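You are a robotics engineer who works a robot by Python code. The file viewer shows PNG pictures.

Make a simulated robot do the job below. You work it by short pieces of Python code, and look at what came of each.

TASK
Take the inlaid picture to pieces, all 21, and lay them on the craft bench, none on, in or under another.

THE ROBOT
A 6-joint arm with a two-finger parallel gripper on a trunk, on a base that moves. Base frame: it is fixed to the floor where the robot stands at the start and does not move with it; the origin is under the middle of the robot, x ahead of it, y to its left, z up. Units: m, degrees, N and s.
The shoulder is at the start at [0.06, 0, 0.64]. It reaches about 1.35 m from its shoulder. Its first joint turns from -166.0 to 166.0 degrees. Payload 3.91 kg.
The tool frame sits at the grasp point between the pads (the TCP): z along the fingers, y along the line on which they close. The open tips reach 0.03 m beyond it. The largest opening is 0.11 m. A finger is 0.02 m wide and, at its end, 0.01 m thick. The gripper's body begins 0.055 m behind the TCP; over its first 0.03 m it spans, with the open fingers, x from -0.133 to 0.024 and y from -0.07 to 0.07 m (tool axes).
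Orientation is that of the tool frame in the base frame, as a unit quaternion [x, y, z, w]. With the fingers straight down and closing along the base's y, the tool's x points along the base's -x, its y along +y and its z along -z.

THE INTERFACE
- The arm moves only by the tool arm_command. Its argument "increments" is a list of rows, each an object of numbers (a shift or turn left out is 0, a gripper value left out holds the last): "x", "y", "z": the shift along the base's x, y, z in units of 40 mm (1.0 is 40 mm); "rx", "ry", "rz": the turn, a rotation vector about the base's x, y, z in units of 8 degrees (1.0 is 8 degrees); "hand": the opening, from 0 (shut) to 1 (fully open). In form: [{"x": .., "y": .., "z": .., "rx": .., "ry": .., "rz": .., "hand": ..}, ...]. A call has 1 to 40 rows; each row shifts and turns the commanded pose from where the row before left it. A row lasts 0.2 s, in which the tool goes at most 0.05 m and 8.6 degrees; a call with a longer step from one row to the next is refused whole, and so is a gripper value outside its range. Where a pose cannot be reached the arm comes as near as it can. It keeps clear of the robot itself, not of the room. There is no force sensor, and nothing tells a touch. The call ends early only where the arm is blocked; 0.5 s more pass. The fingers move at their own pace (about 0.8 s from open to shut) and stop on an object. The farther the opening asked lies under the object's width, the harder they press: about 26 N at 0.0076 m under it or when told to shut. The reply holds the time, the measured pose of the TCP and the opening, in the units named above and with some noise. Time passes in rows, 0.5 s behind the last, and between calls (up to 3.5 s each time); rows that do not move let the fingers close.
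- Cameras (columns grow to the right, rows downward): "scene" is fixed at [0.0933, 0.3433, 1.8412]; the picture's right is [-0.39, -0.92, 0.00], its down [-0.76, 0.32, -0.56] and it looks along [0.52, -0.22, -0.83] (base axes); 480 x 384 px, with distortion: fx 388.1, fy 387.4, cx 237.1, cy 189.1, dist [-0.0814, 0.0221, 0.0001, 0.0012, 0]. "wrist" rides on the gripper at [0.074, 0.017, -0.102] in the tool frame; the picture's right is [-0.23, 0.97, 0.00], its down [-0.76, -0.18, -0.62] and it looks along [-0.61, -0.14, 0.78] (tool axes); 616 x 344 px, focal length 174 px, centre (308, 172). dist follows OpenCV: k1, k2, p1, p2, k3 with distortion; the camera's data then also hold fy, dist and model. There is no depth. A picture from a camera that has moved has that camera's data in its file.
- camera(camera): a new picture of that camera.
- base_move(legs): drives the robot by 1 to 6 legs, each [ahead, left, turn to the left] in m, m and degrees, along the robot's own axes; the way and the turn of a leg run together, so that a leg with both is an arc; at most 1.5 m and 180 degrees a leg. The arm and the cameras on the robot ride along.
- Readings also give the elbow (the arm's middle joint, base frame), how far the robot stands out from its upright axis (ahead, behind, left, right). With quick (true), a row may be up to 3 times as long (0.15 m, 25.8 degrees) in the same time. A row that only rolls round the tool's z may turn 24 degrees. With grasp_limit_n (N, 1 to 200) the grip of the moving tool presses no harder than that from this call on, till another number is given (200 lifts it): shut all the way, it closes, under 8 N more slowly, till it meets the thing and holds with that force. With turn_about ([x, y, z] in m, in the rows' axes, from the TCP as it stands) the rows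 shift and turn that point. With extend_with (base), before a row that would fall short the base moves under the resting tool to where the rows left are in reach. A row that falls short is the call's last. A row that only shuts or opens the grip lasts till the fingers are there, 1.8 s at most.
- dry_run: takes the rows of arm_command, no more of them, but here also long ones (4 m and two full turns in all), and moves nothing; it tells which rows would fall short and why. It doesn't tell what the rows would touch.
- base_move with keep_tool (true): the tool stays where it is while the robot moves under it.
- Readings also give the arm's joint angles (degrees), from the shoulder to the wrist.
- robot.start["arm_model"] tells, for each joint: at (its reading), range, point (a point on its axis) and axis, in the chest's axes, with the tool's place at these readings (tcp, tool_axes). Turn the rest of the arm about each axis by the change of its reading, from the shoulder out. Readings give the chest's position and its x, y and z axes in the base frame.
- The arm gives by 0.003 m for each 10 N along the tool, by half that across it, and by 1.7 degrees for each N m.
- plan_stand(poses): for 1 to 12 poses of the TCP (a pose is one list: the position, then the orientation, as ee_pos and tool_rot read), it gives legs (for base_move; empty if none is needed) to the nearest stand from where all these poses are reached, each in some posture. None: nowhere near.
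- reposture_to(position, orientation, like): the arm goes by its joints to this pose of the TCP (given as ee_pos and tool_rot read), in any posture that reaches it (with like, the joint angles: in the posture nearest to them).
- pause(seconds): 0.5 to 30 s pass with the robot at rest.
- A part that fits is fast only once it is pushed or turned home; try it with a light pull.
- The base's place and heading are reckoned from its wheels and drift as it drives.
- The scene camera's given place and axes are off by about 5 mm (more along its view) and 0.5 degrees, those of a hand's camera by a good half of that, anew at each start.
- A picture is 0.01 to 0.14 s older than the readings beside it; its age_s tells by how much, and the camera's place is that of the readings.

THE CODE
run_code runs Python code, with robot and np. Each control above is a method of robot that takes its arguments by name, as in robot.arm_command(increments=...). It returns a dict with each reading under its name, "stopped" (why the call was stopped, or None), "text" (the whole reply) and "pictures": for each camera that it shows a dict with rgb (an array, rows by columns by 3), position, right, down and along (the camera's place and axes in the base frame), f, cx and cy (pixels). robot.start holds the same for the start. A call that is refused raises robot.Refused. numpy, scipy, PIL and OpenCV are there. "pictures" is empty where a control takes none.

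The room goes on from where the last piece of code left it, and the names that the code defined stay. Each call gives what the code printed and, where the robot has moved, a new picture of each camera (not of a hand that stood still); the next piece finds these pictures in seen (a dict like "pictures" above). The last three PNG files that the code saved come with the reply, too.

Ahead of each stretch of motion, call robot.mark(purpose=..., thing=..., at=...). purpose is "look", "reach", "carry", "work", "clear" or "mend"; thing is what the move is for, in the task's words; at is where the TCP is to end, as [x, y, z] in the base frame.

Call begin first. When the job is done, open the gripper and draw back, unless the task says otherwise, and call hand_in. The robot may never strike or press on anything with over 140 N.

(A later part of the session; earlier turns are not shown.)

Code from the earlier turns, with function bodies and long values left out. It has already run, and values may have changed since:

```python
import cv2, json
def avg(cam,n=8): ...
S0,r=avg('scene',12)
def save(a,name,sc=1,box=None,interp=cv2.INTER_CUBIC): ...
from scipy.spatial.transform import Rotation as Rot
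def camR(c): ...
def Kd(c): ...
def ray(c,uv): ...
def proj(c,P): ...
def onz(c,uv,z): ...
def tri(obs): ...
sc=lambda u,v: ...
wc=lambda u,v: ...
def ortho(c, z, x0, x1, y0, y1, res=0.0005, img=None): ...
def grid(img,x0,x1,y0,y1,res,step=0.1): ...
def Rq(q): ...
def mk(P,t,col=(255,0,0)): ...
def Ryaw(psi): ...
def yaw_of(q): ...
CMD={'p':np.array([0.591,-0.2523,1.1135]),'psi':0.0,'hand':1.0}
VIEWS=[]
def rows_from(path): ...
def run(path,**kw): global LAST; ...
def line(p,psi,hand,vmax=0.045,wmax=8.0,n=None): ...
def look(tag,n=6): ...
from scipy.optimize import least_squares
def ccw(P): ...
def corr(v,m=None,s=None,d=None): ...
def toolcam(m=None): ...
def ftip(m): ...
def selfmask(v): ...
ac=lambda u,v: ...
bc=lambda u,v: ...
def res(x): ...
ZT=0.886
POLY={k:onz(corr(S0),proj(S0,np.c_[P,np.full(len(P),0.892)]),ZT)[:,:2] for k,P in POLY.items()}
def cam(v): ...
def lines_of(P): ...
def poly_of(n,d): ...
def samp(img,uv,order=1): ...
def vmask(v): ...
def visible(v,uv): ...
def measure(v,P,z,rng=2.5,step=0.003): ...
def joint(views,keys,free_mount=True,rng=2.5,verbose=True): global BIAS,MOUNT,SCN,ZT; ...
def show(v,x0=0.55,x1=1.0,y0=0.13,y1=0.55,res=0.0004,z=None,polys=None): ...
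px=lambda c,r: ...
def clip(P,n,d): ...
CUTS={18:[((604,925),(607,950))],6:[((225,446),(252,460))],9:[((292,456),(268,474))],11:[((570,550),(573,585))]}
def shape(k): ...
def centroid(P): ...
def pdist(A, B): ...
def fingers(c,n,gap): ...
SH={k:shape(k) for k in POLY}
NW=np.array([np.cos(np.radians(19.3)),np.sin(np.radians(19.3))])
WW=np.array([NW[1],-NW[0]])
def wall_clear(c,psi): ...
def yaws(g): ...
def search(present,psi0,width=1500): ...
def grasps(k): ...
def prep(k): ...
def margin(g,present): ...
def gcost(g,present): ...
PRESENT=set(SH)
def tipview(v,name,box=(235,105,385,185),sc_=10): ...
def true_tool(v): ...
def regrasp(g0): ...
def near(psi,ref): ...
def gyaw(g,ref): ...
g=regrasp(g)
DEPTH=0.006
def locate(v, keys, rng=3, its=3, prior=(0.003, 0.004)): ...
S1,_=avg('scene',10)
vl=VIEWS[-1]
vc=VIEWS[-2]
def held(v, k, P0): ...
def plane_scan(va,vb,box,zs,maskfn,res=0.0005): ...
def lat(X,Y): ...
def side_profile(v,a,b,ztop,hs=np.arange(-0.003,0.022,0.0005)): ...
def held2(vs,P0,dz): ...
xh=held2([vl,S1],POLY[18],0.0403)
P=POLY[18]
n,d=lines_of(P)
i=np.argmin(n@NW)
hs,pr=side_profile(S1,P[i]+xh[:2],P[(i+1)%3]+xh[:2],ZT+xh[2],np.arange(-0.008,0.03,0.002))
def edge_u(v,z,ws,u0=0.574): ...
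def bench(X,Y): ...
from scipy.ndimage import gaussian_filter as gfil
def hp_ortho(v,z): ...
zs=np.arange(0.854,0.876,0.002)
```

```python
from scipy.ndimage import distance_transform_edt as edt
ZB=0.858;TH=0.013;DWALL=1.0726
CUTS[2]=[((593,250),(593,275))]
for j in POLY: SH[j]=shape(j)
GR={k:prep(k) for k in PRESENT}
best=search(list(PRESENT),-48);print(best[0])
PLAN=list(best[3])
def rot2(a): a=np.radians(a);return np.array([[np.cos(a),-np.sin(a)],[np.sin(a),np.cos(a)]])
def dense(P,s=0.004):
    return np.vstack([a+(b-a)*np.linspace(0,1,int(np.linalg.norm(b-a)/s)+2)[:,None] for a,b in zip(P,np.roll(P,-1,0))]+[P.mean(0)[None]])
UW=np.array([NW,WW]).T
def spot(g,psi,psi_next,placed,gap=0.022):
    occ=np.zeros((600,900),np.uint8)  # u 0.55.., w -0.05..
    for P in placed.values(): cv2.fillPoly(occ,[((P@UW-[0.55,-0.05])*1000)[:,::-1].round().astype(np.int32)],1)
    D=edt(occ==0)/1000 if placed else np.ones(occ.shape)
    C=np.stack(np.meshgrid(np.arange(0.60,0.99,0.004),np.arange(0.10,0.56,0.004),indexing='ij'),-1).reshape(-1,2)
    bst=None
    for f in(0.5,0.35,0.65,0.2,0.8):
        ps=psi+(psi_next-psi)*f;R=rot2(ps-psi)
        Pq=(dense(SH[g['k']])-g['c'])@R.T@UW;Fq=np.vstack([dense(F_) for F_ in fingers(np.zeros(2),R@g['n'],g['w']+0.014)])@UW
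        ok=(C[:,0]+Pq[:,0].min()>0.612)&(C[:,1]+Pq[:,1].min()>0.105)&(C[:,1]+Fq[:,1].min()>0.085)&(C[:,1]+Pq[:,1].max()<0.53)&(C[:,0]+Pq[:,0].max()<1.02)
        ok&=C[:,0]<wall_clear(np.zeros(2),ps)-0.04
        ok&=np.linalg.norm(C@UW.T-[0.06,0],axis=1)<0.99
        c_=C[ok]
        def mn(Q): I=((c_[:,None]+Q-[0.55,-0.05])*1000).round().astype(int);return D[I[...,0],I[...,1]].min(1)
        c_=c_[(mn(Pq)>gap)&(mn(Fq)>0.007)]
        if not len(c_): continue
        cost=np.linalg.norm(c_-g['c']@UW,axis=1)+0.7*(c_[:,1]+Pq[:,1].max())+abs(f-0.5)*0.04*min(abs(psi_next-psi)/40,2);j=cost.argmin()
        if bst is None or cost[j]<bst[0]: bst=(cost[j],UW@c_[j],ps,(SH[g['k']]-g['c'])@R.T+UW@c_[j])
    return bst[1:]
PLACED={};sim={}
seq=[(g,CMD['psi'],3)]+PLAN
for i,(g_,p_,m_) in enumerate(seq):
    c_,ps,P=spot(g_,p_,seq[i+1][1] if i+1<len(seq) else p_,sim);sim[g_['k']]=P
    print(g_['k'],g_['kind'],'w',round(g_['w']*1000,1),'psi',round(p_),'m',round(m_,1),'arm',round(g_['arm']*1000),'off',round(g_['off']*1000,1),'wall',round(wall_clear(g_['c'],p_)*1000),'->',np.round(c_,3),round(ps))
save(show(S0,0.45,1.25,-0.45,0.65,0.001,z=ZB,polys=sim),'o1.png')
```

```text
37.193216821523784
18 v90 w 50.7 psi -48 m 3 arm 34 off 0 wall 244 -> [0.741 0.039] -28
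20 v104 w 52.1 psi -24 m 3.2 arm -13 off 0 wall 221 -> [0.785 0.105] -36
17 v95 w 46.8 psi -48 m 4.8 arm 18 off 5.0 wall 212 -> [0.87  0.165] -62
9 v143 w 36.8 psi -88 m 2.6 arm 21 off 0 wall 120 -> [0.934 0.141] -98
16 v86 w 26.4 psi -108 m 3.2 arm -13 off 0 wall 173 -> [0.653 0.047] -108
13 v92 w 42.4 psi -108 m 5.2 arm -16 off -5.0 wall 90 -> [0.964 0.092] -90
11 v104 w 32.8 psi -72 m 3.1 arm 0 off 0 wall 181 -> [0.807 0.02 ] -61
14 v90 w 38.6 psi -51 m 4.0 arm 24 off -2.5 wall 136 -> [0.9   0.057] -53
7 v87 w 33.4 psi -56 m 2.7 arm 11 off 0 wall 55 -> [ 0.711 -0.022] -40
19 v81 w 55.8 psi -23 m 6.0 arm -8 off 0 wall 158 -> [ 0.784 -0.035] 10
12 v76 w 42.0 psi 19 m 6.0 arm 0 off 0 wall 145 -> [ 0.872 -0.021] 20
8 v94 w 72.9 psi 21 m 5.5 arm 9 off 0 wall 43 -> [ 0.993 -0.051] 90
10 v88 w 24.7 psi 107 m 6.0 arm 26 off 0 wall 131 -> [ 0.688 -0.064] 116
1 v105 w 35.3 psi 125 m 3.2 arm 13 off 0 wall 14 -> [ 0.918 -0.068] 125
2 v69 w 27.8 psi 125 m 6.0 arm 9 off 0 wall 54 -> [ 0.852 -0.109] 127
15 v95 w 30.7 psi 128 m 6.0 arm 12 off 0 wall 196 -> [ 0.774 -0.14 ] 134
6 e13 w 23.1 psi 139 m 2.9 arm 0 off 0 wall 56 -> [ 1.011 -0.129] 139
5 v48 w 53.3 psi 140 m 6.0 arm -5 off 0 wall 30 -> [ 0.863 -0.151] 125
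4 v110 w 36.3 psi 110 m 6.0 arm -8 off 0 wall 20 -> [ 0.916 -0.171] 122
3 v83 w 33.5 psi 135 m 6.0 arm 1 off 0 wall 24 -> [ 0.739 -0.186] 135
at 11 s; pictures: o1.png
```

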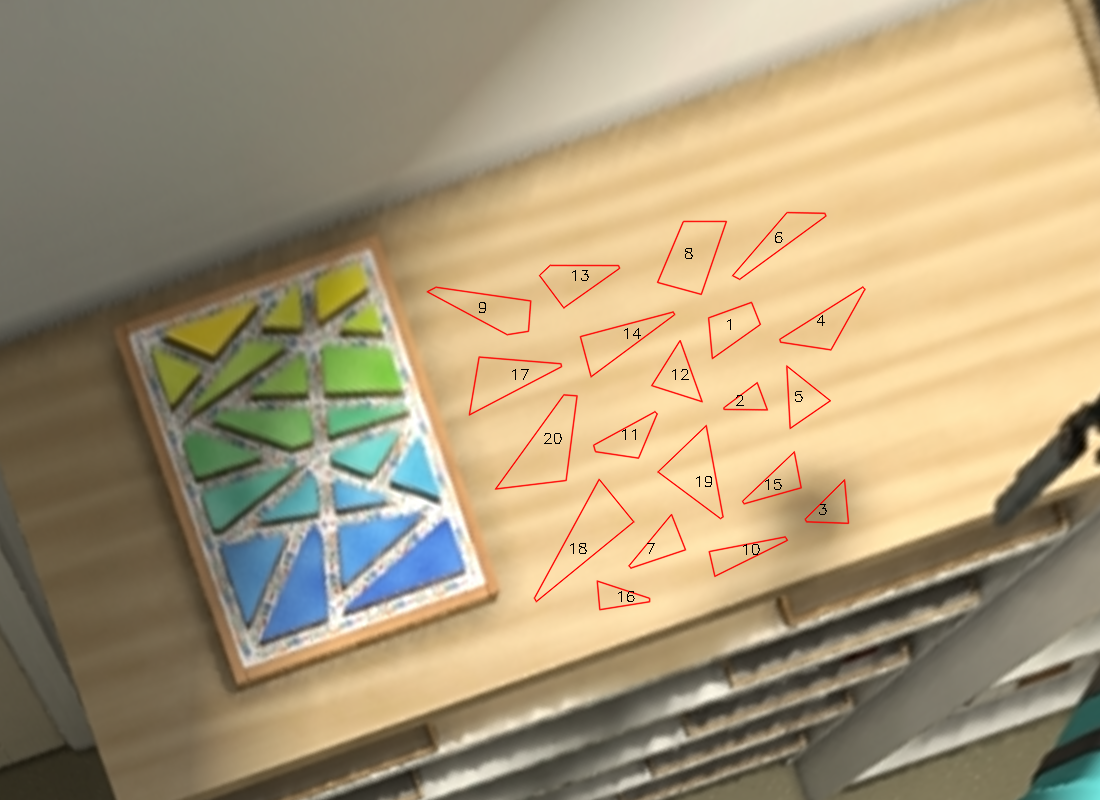

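```python
OFF=np.array([-0.0022,0.0003,0.0013])
NAME={1:'yellow corner piece',2:'small lime piece',3:'small yellow piece',4:'large yellow piece',5:'olive piece',6:'long lime piece',7:'green triangular piece',8:'green four-sided piece',9:'large green piece',10:'narrow sea-green piece',11:'turquoise piece',12:'light blue piece',13:'dark green piece',14:'long teal piece',15:'teal triangular piece',16:'small blue piece',17:'blue triangular piece',18:'dark blue piece',19:'steel blue piece',20:'large blue piece'}
def ease(n,a=0.3):
    t=np.arange(1,n+1)/n;v=1/(1-a)
    return np.where(t<a,v*t*t/(2*a),np.where(t>1-a,1-v*(1-t)**2/(2*a),v*(t-a/2)))
def sstep(x): x=np.clip(x,0,1);return x*x*(3-2*x)
def traverse(p0,s0,p1,s1,hand,zfn):
    n=int(np.ceil(max(np.linalg.norm((p1-p0)[:2])/0.047,abs(s1-s0)/8.3,2.5)/0.7))
    return [(np.r_[(p0+(p1-p0)*u)[:2],zfn(u)],s0+(s1-s0)*u,hand) for u in ease(n)]
def carry_path(cxy,ps,zp,lifted=False):
    p0=CMD['p'].copy();s0=CMD['psi'];path=[]
    if not lifted:
        path=[(p0+[0,0,z],s0,0.) for z in(0.005,0.016,0.030)];p0=path[-1][0]
    p1=np.r_[cxy-OFF[:2],zp];za=p0[2];zb=zp+0.030
    path+=traverse(p0,s0,p1,ps,0.,lambda u:za+(0.004 if lifted else 0.016)*np.sin(np.pi*u**0.6)+(zb-za)*sstep((u-0.6)/0.4))
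    path+=[(p1+[0,0,z],ps,0.) for z in(0.017,0.007,0.002,0)]
    return path
def fl(p): return [round(float(x),4) for x in p]
cur=g
c_,ps,P=spot(cur,CMD['psi'],PLAN[0][1],PLACED)
zp=ZB+TH-0.005+0.03-OFF[2]
path=carry_path(c_,ps,zp,lifted=True)
print(robot.dry_run(increments=rows_from(path))['text'])
robot.mark(purpose='carry',thing=NAME[18],at=fl(path[-1][0]))
r=run(path);PLACED[18]=P
v=look('p18',6);v['gone']={18}
save(v['rgb'],'w.png',4,(120,0,500,220))
S2,_=avg('scene',10);save(S2['rgb'],'s.png',10,(140,130,280,245))
```

```text
every row is in reach
t=13.6 pos=[0.7416, 0.0391, 0.8978] err_mm=[-1.3  0.4  3.1] yaw=-28.7/-28.5 gap=0.0494 stopped=None
at 14 s; pictures: scene, wrist, w.png, s.png
```

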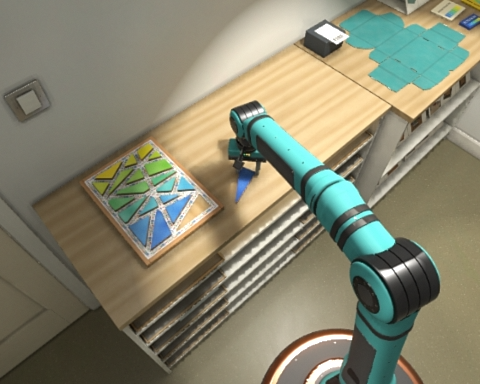

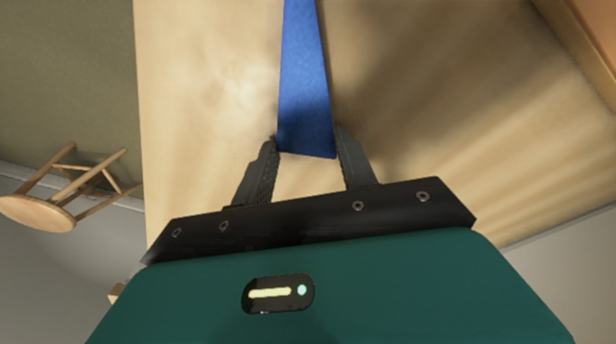

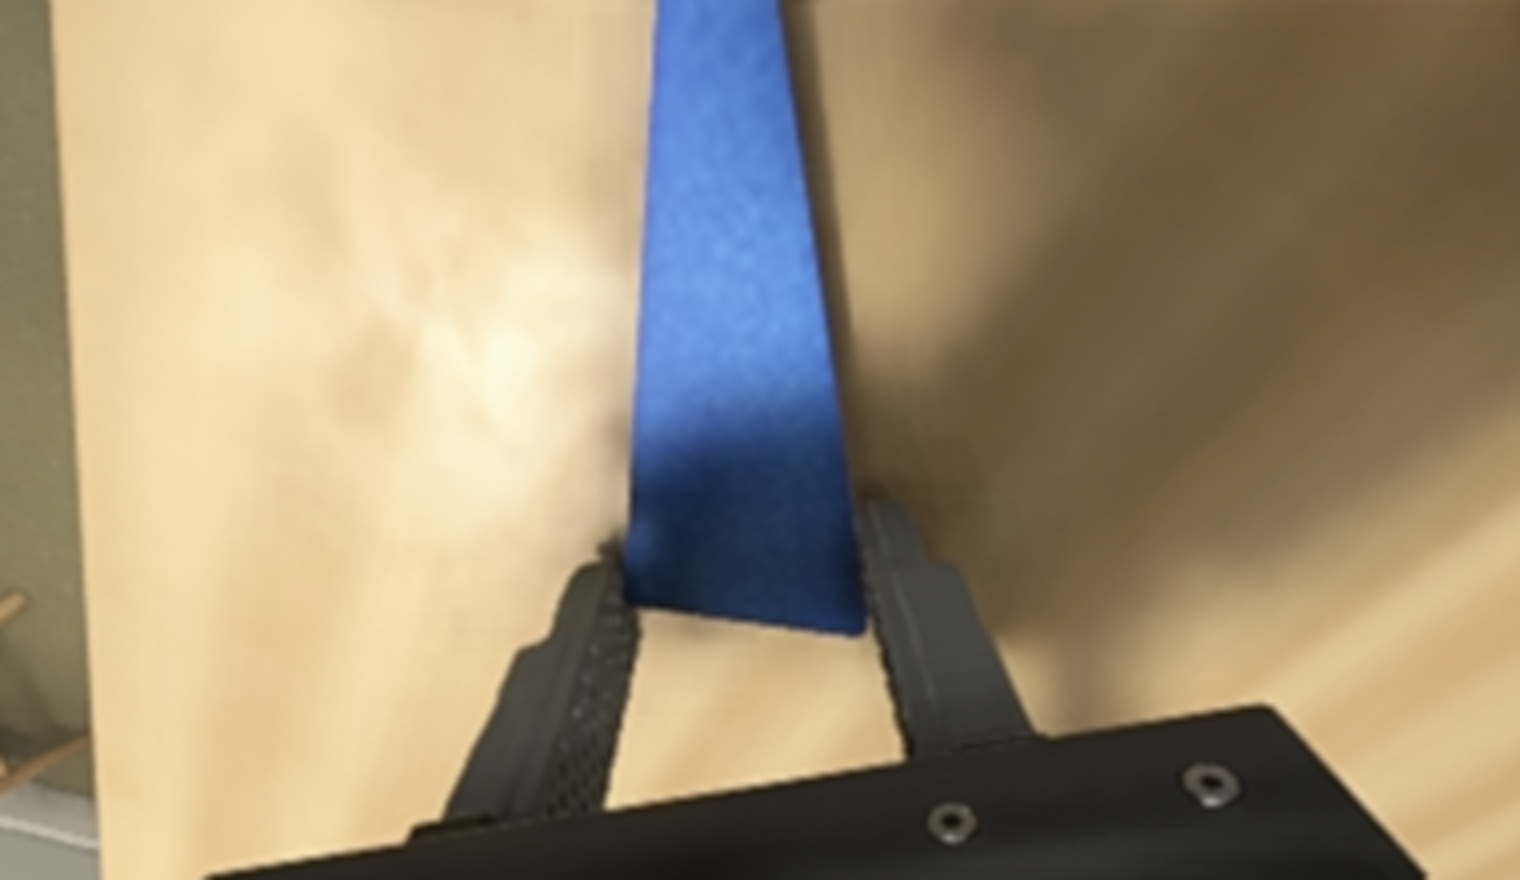

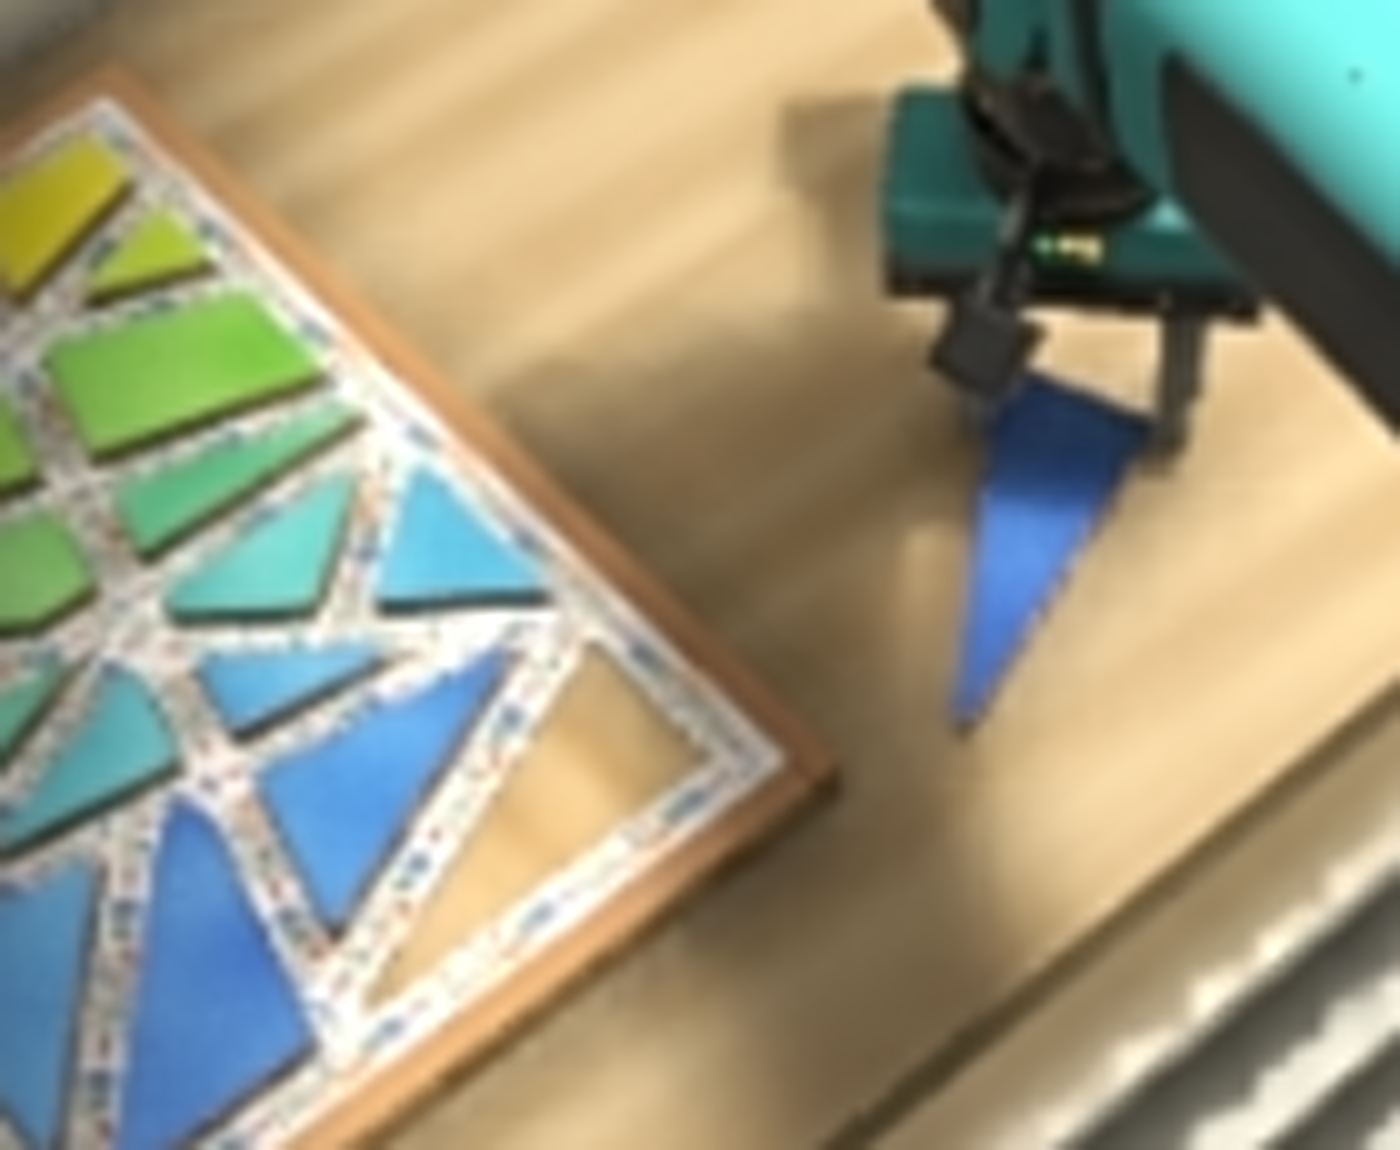

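```python
def release(k,w,up=(0.006,0.018,0.032)):
    p0=CMD['p'].copy();s0=CMD['psi'];h=(w+0.011)/0.1103
    path=[(p0,s0,h)]+[(p0+[0,0,z],s0,h) for z in up]
    robot.mark(purpose='clear',thing=NAME[k],at=fl(path[-1][0]))
    return run(path)
HH=0.020
def approach(g,psi):
    m,a=margin(g,PRESENT);p0=CMD['p'].copy();s0=CMD['psi']
    p1=np.array([*g['c'],ZT+HH+0.03])-OFF
    path=traverse(p0,s0,p1,psi,(g['w']+2*a)/0.1103,lambda u:p0[2]+(p1[2]-p0[2])*sstep(u/0.3)+0.014*np.sin(np.pi*u))
    robot.mark(purpose='reach',thing=NAME[g['k']],at=fl([*g['c'],ZT-DEPTH+0.03]))
    r=run(path)
    v=look('h%d'%g['k'],6);v['gone']=set(POLY)-PRESENT
    return v
r=release(18,cur['w'])
v=look('r18',6);v['gone']={18};vr=v
cur,psi,_=PLAN.pop(0)
v=approach(cur,psi)
locate(v,PRESENT,rng=4)
save(show(v,0.55,0.8,0.2,0.5,0.00025,polys={k:SH[k] for k in PRESENT}),'o2.png')
vp=[u for u in VIEWS if u['tag']=='p18'][0]
save(np.hstack([show(u,0.62,0.8,-0.0,0.13,0.00025,z=ZB+0.014,polys=PLACED) for u in(vp,vr)]),'o1.png')
```

```text
t=15.1 pos=[0.7421, 0.0389, 0.9283] err_mm=[-0.8  0.2  1.6] yaw=-28.7/-28.5 gap=0.0612 stopped=None
t=17.7 pos=[0.6277, 0.3458, 0.9381] err_mm=[-1.6 -0.3  1.5] yaw=-23.4/-23.6 gap=0.0583 stopped=None
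located n 196 cost 33.1 d [ 0.6  -0.77  0.92 -0.   -0.   -0.06]
at 18 s; pictures: scene, wrist, o2.png, o1.png
```

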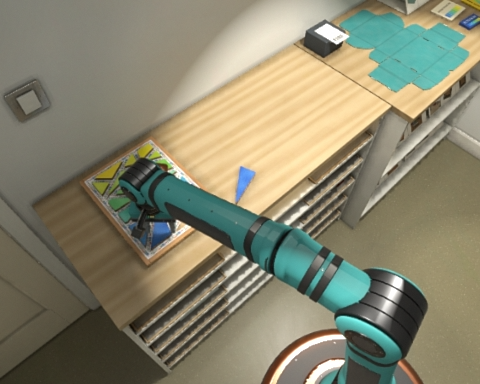

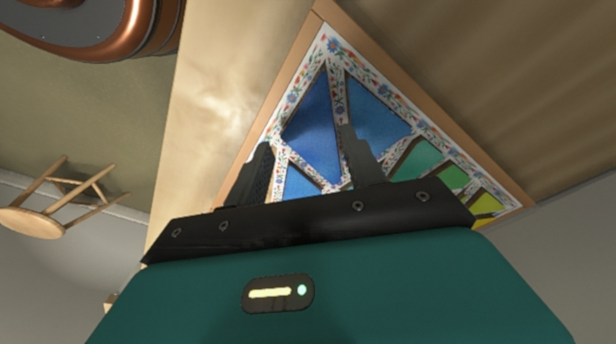

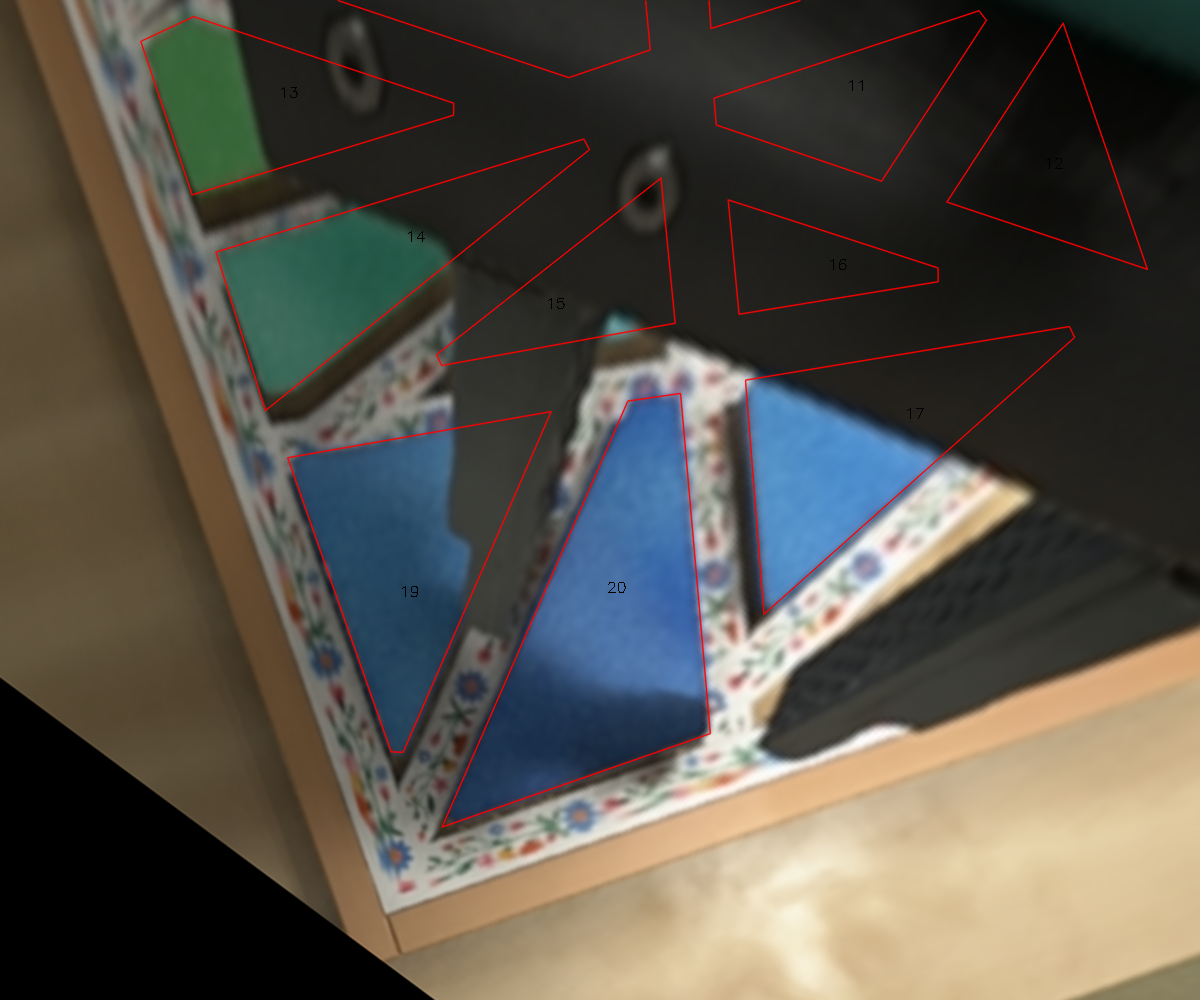

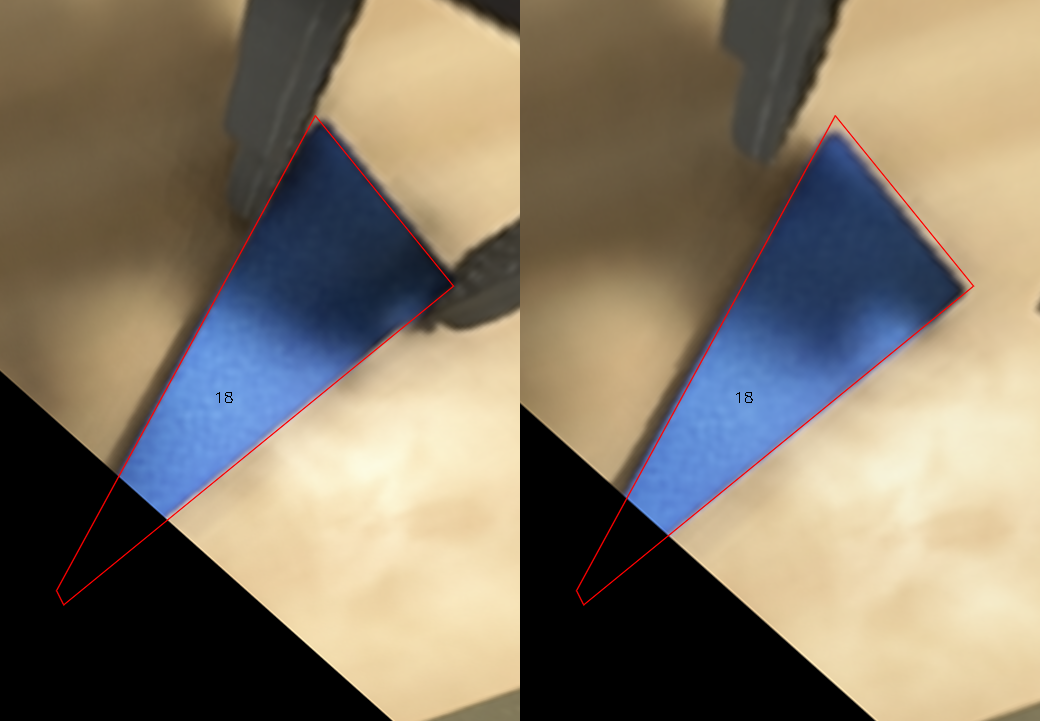

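```python
S3,_=avg('scene',10);S2['d']=np.zeros(6);S3['d']=np.zeros(6)
def fit_tile(v,P0,z,rng=3,its=3,free_z=False,tag=''):
    cen=P0.mean(0);x=np.zeros(4);n,d=lines_of(P0);c=cam(v)
    for it in range(its):
        e=measure(v,(P0-cen)@rot2(np.degrees(x[2])).T+cen+x[:2],z+x[3],rng if it==0 else 2.2)
        if len(e)<8: return None
        i=e[:,0].astype(int)
        def res(x):
            X=(onz(c,e[:,1:3],z+x[3])[:,:2]-cen-x[:2])@rot2(np.degrees(x[2]))+cen
            return np.r_[((X*n[i]).sum(1)-d[i])*e[:,3]/0.3,x[:2]/0.01,x[2]/0.1,x[3]/(0.02 if free_z else 1e-5)]
        x=least_squares(res,x,loss='soft_l1',x_scale=0.001).x
    return x,np.bincount(i,minlength=len(P0)),(P0-cen)@rot2(np.degrees(x[2])).T+cen+x[:2]
P18=PLACED[18];Pq=(POLY[18]-g['c'])@rot2(-28.5+48.3).T+c_
for u in(S2,S3,vp,vr):
    for fz in(False,True):
        x_,cnt,_=fit_tile(u,Pq,ZB+0.014,free_z=fz);print(u.get('tag','scene'),fz,np.round(x_*[1000,1000,57.3,1000],2),cnt)
for u in(S0,S2):
  for k in(17,20,8,12):
    x_,cnt,_=fit_tile(u,POLY[k],ZT);print(k,np.round(x_*[1000,1000,57.3,1000],2),cnt)
save(np.hstack([u['rgb'][160:210,225:265] for u in(S2,S3)]),'s.png',16)
```

```text
scene False [-1.36  2.33  0.15 -0.  ] [13 36 34]
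scene True [ 2.509e+01 -9.740e+00  2.000e-02 -4.042e+01] [13 36 33]
scene False [-0.9   0.71 -0.58 -0.  ] [14 37 34]
scene True [ 12.22  -5.27  -0.63 -19.83] [14 37 33]
p18 False [ 0.71 -0.04 -0.16 -0.  ] [13 22 25]
p18 True [ 0.8  -0.17 -0.22 -0.43] [13 22 25]
r18 False [-1.77  1.76 -0.48 -0.  ] [16 31 31]
r18 True [-1.46  1.36 -0.59 -1.56] [16 33 31]
17 [ 0.05  0.14  0.07 -0.  ] [27 22 15]
20 [ 0.16 -0.16  0.11  0.  ] [26  3 34 19]
8 [ 0.12  0.31 -0.13  0.  ] [21 11 20 12]
12 [0.44 0.16 0.54 0.  ] [14 12 12]
17 [ 0.25  0.09  0.15 -0.  ] [27 22 15]
20 [ 0.3  -0.27  0.08  0.  ] [26  3 34 19]
8 [ 0.3   0.17 -0.17  0.  ] [21 11 20 12]
12 [0.69 0.05 0.41 0.  ] [14 12 12]
at 18 s; pictures: s.png
```

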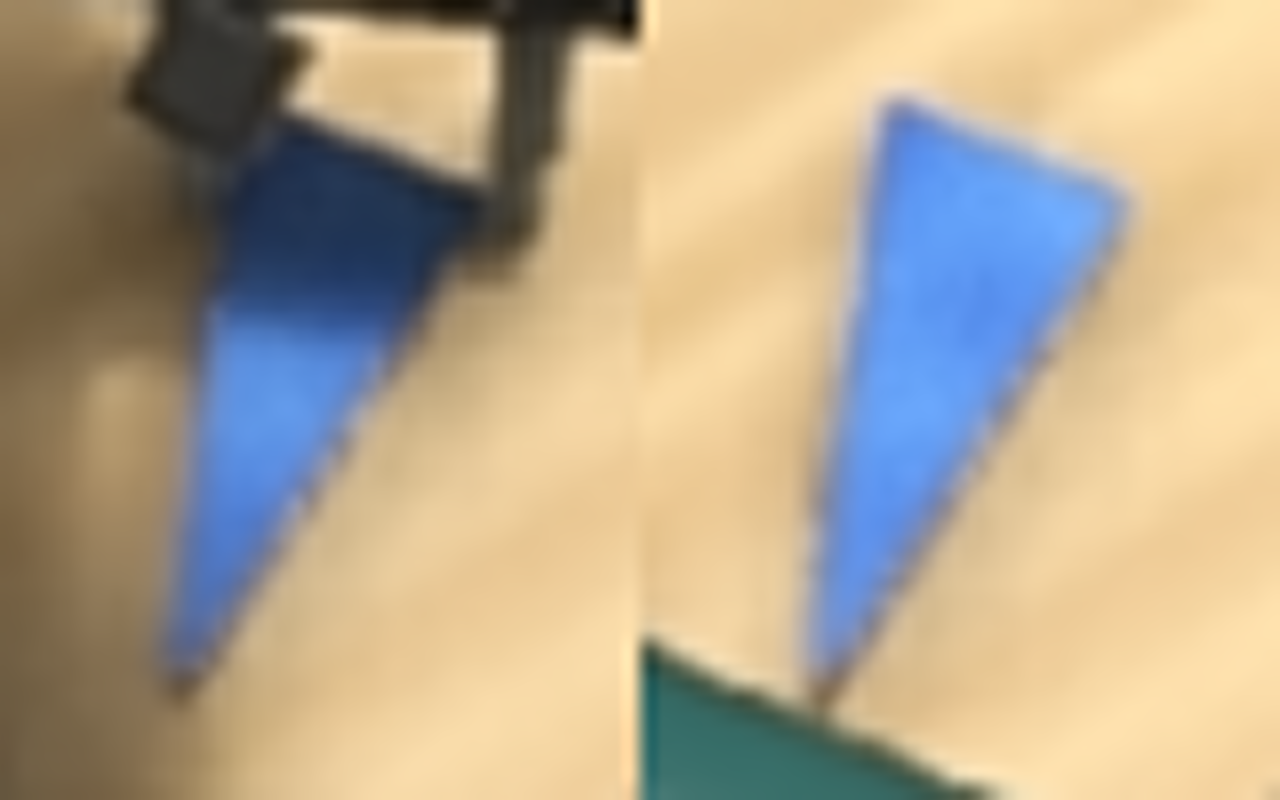

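```python
TH=0.0135
def refine(v):
    vs=[S0]+[u for u in VIEWS if u['tag'] in('start','a','b') or u['tag'][0]=='h']
    joint(vs,list(POLY),rng=2.2)
    for j in POLY: SH[j]=shape(j)
def check(v,g):
    k=g['k']
    for j in [k]+[j for j in g['dist'] if j in PRESENT and g['dist'][j][-1]<0.008]:
        o=fit_tile(v,POLY[j],ZT,rng=2.5)
        print('  tile',j,None if o is None else (np.round(o[0][:3]*[1000,1000,57.3],1).tolist(),o[1].tolist()))
def gview(v,g,name,R_=0.075):
    c=g['c'];x0,x1,y0,y1=c[0]-R_,c[0]+R_,c[1]-R_,c[1]+R_;res=0.0002
    o=show(v,x0,x1,y0,y1,res,polys={k:SH[k] for k in PRESENT})
    for F_ in fingers(g['c'],g['n'],CMD['hand']*0.1103):
        cv2.polylines(o,[np.c_[(y1-F_[:,1])/res,(x1-F_[:,0])/res].round().astype(np.int32)],True,(255,255,0),1)
    if name: save(o,name)
    return o
def descend(v,g):
    tip,ps=true_tool(v);gap=CMD['hand']*0.1103
    b=min([(gap-g['w'])/2]+[pdist(F_,SH[j]) for F_ in fingers(g['c'],g['n'],gap) for j in PRESENT if j!=g['k']])
    dlt=np.array([*g['c'],ZT-DEPTH])-tip;dpsi=gyaw(g,ps)-ps
    print('tile',g['k'],g['kind'],'w',round(g['w']*1000,1),'room',round(b*1000,1),'off',g['off'],'dlt',np.round(dlt*1000,1),'dpsi',round(dpsi,2))
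    assert b>0.0019 and np.linalg.norm(dlt[:2])<0.008 and abs(dpsi)<5
    p0=CMD['p'].copy();s1=CMD['psi']+dpsi;h=CMD['hand']
    path=[(p0+dlt*[.8,.8,.22],CMD['psi']+0.8*dpsi,h),(p0+dlt*[1,1,.52],s1,h),(p0+dlt*[1,1,.8],s1,h),(p0+dlt,s1,h),(p0+dlt,s1,h),(p0+dlt,s1,0.)]
    robot.mark(purpose='reach',thing=NAME[g['k']],at=fl(p0+dlt))
    r=run(path)
    u=look('c%d'%g['k'],3);u['gone']=(set(POLY)-PRESENT)|{g['k']}
    ok=r['stopped'] is None and -0.0045<r['finger_gap']-g['w']<0.002
    print('grip ok' if ok else 'GRIP DOUBTFUL',round((r['finger_gap']-g['w'])*1000,1))
    return ok,u
def carry(g,psi_next):
    k=g['k'];s0=CMD['psi'];gap0=LAST['finger_gap']
    c_,ps,P=spot(g,s0,psi_next,PLACED)
    zp=CMD['p'][2]-(ZT-ZB-TH)
    path=carry_path(c_,ps,zp)
    t=robot.dry_run(increments=rows_from(path))['text'];assert 'every row' in t,t
    robot.mark(purpose='carry',thing=NAME[k],at=fl(path[-1][0]))
    r=run(path);PLACED[k]=P;PRESENT.discard(k)
    u=look('p%d'%k,3)
    ok=r['stopped'] is None and abs(r['finger_gap']-gap0)<0.002
    print('held' if ok else 'HOLD DOUBTFUL')
    return ok,u
refine(v);cur=regrasp(cur);check(v,cur)
ok,uc=descend(v,cur)
if ok:
    ok,up=carry(cur,PLAN[0][1])
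    save(np.hstack([u['rgb'][0:200,200:420] for u in(uc,up)]),'w.png',3.5)
```

```text
n [973, 354, 444, 852, 535, 196] cost 192.6 ZT 0.8874 +- 1.2 bias [0.06 0.02] mount [-2.   2.7 -0.4] +- [0.5 0.5 1.2] [ 0.05 -0.18 -0.09] scene [-5.6  1.7 -3.8] [ 0.32  0.16 -0.17]
  tile 20 ([0.0, 0.1, -0.1], [28, 3, 13, 22])
  tile 19 ([-0.1, 0.0, 0.2], [10, 6, 25])
tile 20 v104 w 52.1 room 3.0 off 0 dlt [ -0.7   1.1 -25.7] dpsi -0.28
t=19.9 pos=[0.6261, 0.3479, 0.9115] err_mm=[-2.6  0.6  0.5] yaw=-23.9/-23.8 gap=0.0513 stopped=None
grip ok -0.8
t=23.4 pos=[0.7767, 0.1074, 0.8959] err_mm=[-1.9  1.1  0.8] yaw=-28.5/-28.7 gap=0.0513 stopped=None
held
at 23 s; pictures: scene, wrist, w.png
```

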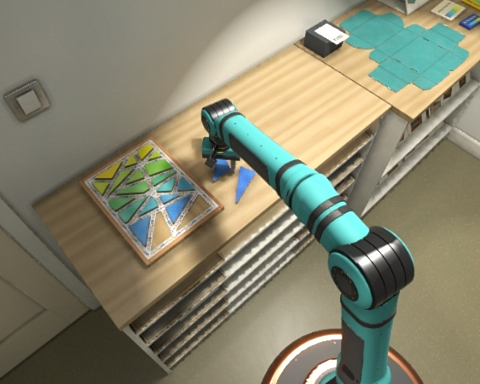

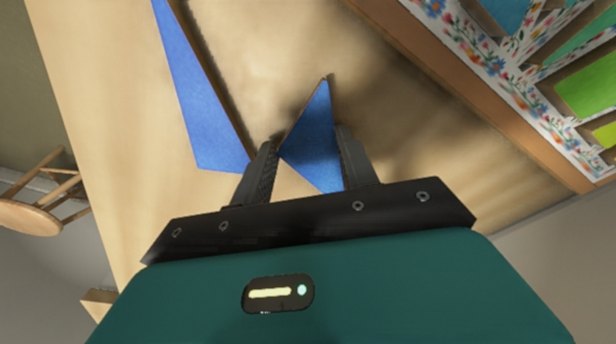

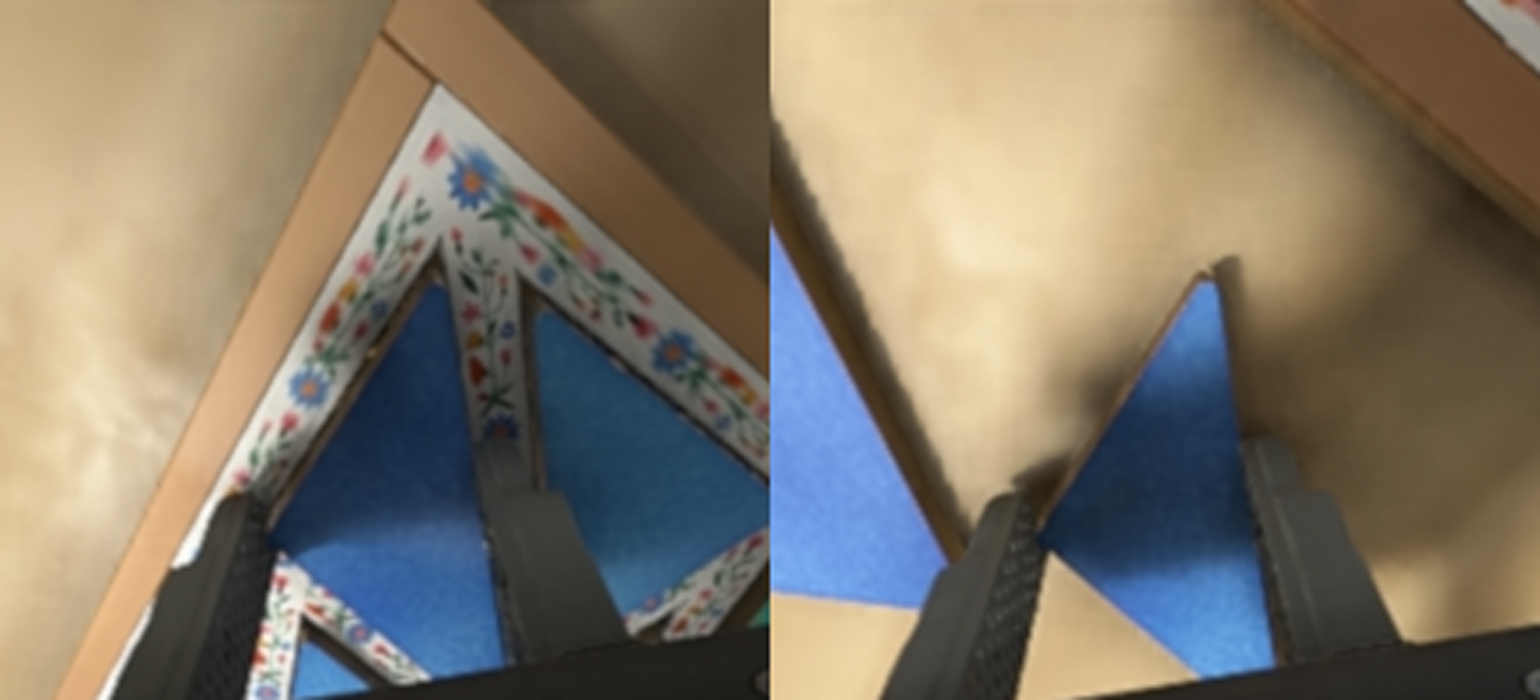

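```python
def placed_check(k,ua,ub,g):
    out=[]
    for u in(ua,ub):
        o=fit_tile(u,PLACED[k],ZB+0.014,rng=4)
        out.append(None if o is None else np.round(o[0][:3]*[1000,1000,57.3],1).tolist())
    print('placed',k,out)
save(up['rgb'],'w2.png',5,(330,0,616,210))
Sa,_=avg('scene',6)
r=release(cur['k'],cur['w']);ur=look('r%d'%cur['k'],3)
Sb,_=avg('scene',6)
placed_check(cur['k'],up,ur,cur);placed_check(cur['k'],Sa,Sb,cur)
cur,psi,_=PLAN.pop(0);cur=regrasp(cur)
v=approach(cur,gyaw(cur,psi))
locate(v,PRESENT,rng=4);refine(v);cur=regrasp(cur);check(v,cur);gview(v,cur,'o2.png');
```

```text
t=25.1 pos=[0.7763, 0.1067, 0.927] err_mm=[-2.3  0.4 -0.1] yaw=-28.5/-28.7 gap=0.0631 stopped=None
placed 20 [[1.4, 0.4, 0.3], [1.4, 1.1, 0.5]]
placed 20 [[2.9, -0.3, 0.5], [0.5, 0.3, 0.1]]
t=26.9 pos=[0.683, 0.3034, 0.937] err_mm=[-3.3  1.7  0.9] yaw=-48.3/-48.2 gap=0.0563 stopped=None
located n 560 cost 104.8 d [-0.4   0.55 -0.09 -0.21 -0.02 -0.23]
n [975, 354, 443, 854, 537, 195, 559] cost 241.0 ZT 0.8874 +- 1.2 bias [0.09 0.05] mount [-1.8  2.8 -0.4] +- [0.5 0.5 1.1] [ 0.07 -0.24 -0.09] scene [-6.3  0.7 -3.7] [ 0.33  0.13 -0.1 ]
  tile 17 ([0.0, 0.0, -0.2], [33, 25, 18])
  tile 15 ([-0.1, 0.0, -0.1], [0, 22, 17])
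  tile 16 ([-0.1, -1.2, 0.4], [7, 4, 0])
at 27 s; pictures: scene, wrist, w2.png, o2.png
```

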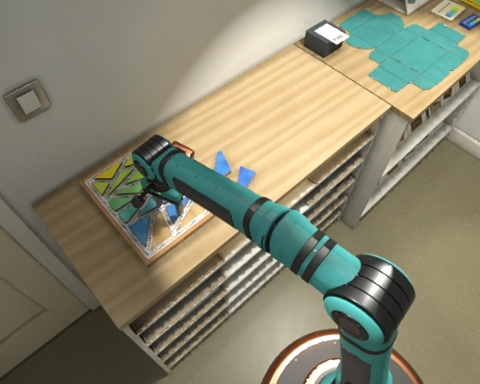

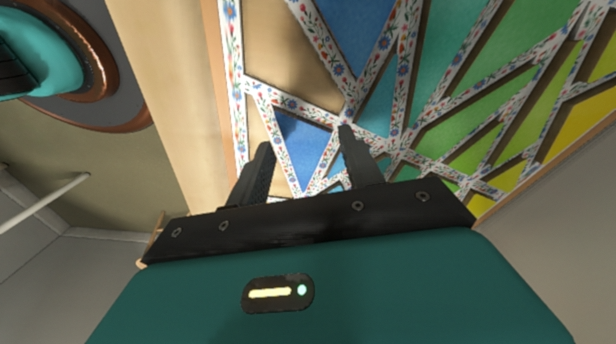

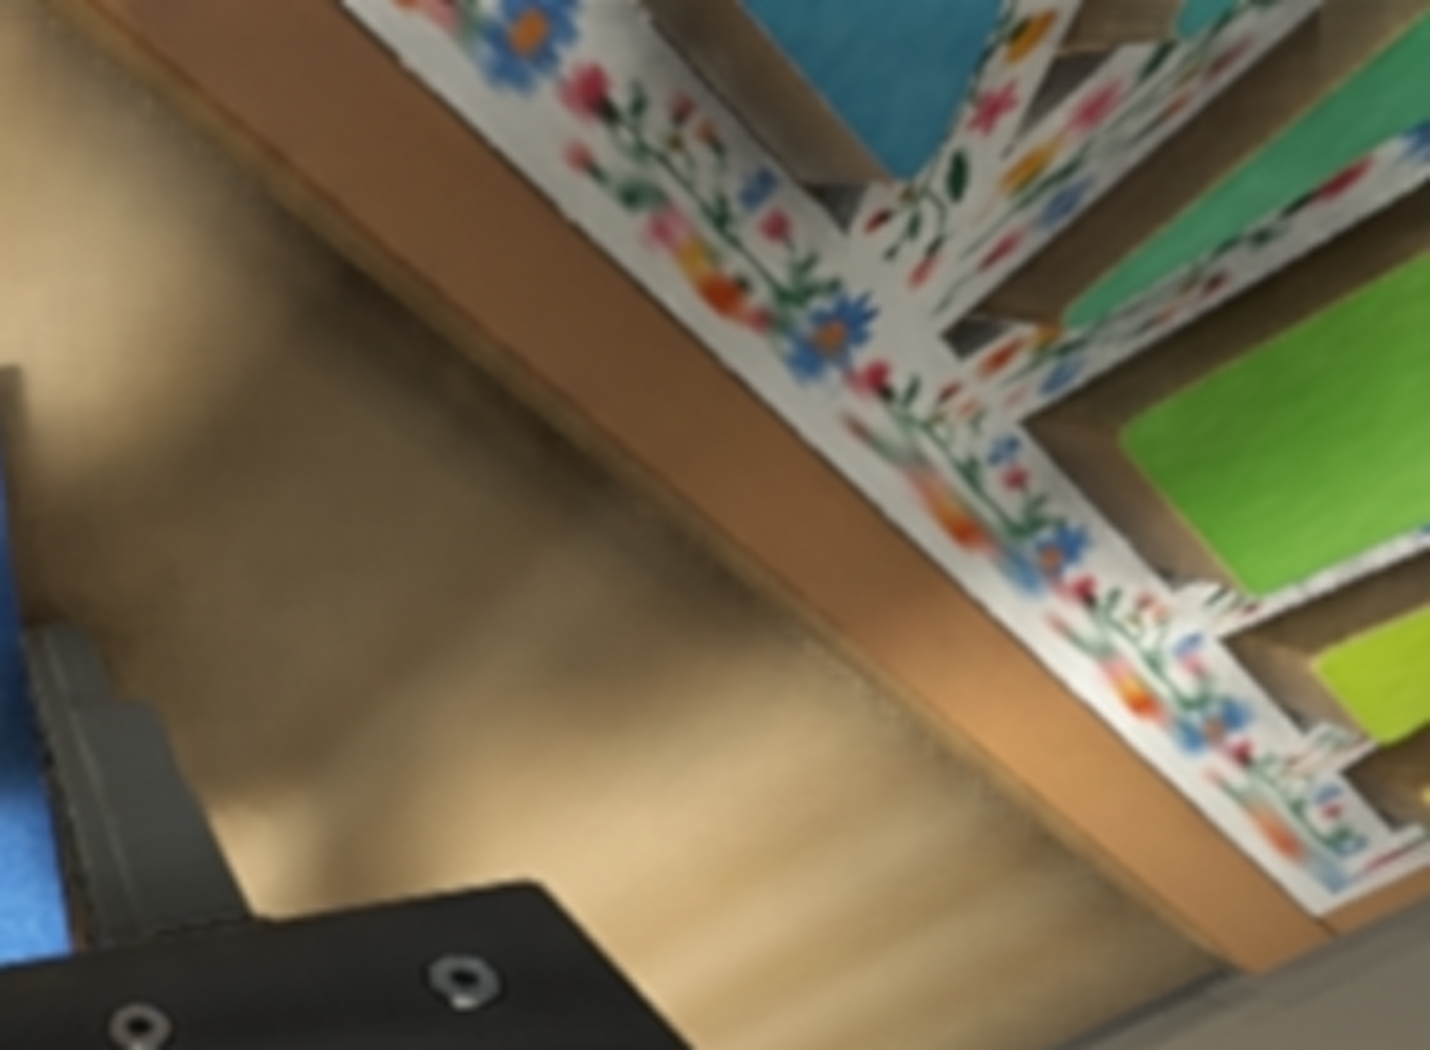

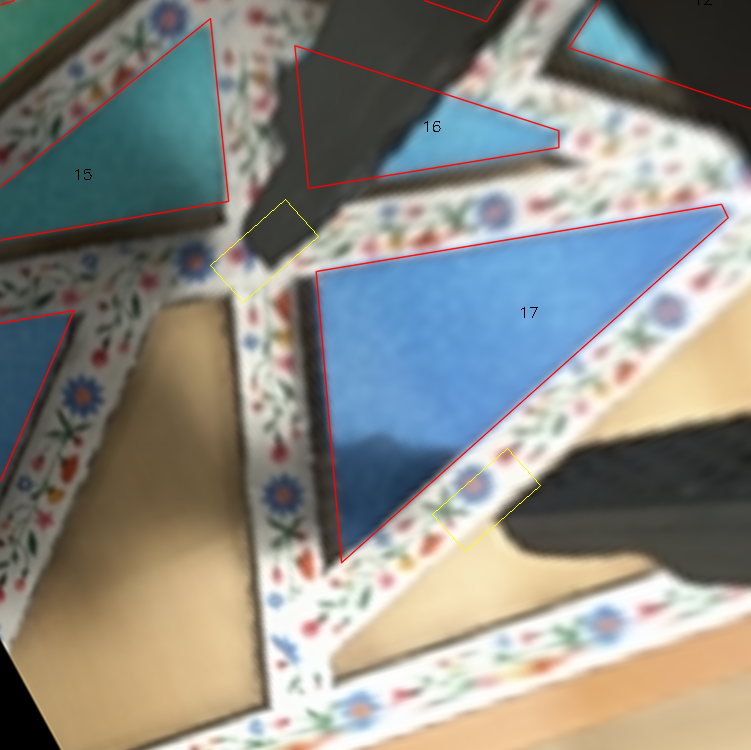

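```python
TH=0.013
def take():
    global uc,up
    ok,uc=descend(v,cur)
    if ok: ok,up=carry(cur,PLAN[0][1] if PLAN else CMD['psi'])
    else: up=uc
    save(np.hstack([u['rgb'][0:200,200:420] for u in(uc,up)]),'w.png',2.5)
    return ok
def nxt():
    global cur,v,ur
    r=release(cur['k'],cur['w']);ur=look('r%d'%cur['k'],3)
    placed_check(cur['k'],up,ur,cur)
    cur,psi,_=PLAN.pop(0);cur=regrasp(cur)
    print('next',cur['k'],cur['kind'],'psi',round(gyaw(cur,psi)),'wall',round(wall_clear(cur['c'],gyaw(cur,psi))*1000),'margin',np.round(np.array(margin(cur,PRESENT))*1000,1))
    v=approach(cur,gyaw(cur,psi))
    locate(v,PRESENT,rng=4);refine(v);cur=regrasp(cur);check(v,cur);gview(v,cur,'o2.png')
ok=take()
save(show(v,0.72,1.0,0.2,0.55,0.00025,polys={k:SH[k] for k in PRESENT}),'o1.png')
```

```text
tile 17 v94 w 46.8 room 4.9 off 0.005 dlt [  1.4  -0.3 -25.1] dpsi -0.02
t=29.2 pos=[0.6853, 0.3038, 0.9128] err_mm=[-2.4  2.4  1.8] yaw=-48.2/-48.2 gap=0.0454 stopped=None
grip ok -1.4
t=32.4 pos=[0.8676, 0.1653, 0.8954] err_mm=[-1.2  2.   0.8] yaw=-62.3/-62.3 gap=0.0454 stopped=None
held
at 32 s; pictures: scene, wrist, w.png, o1.png
```

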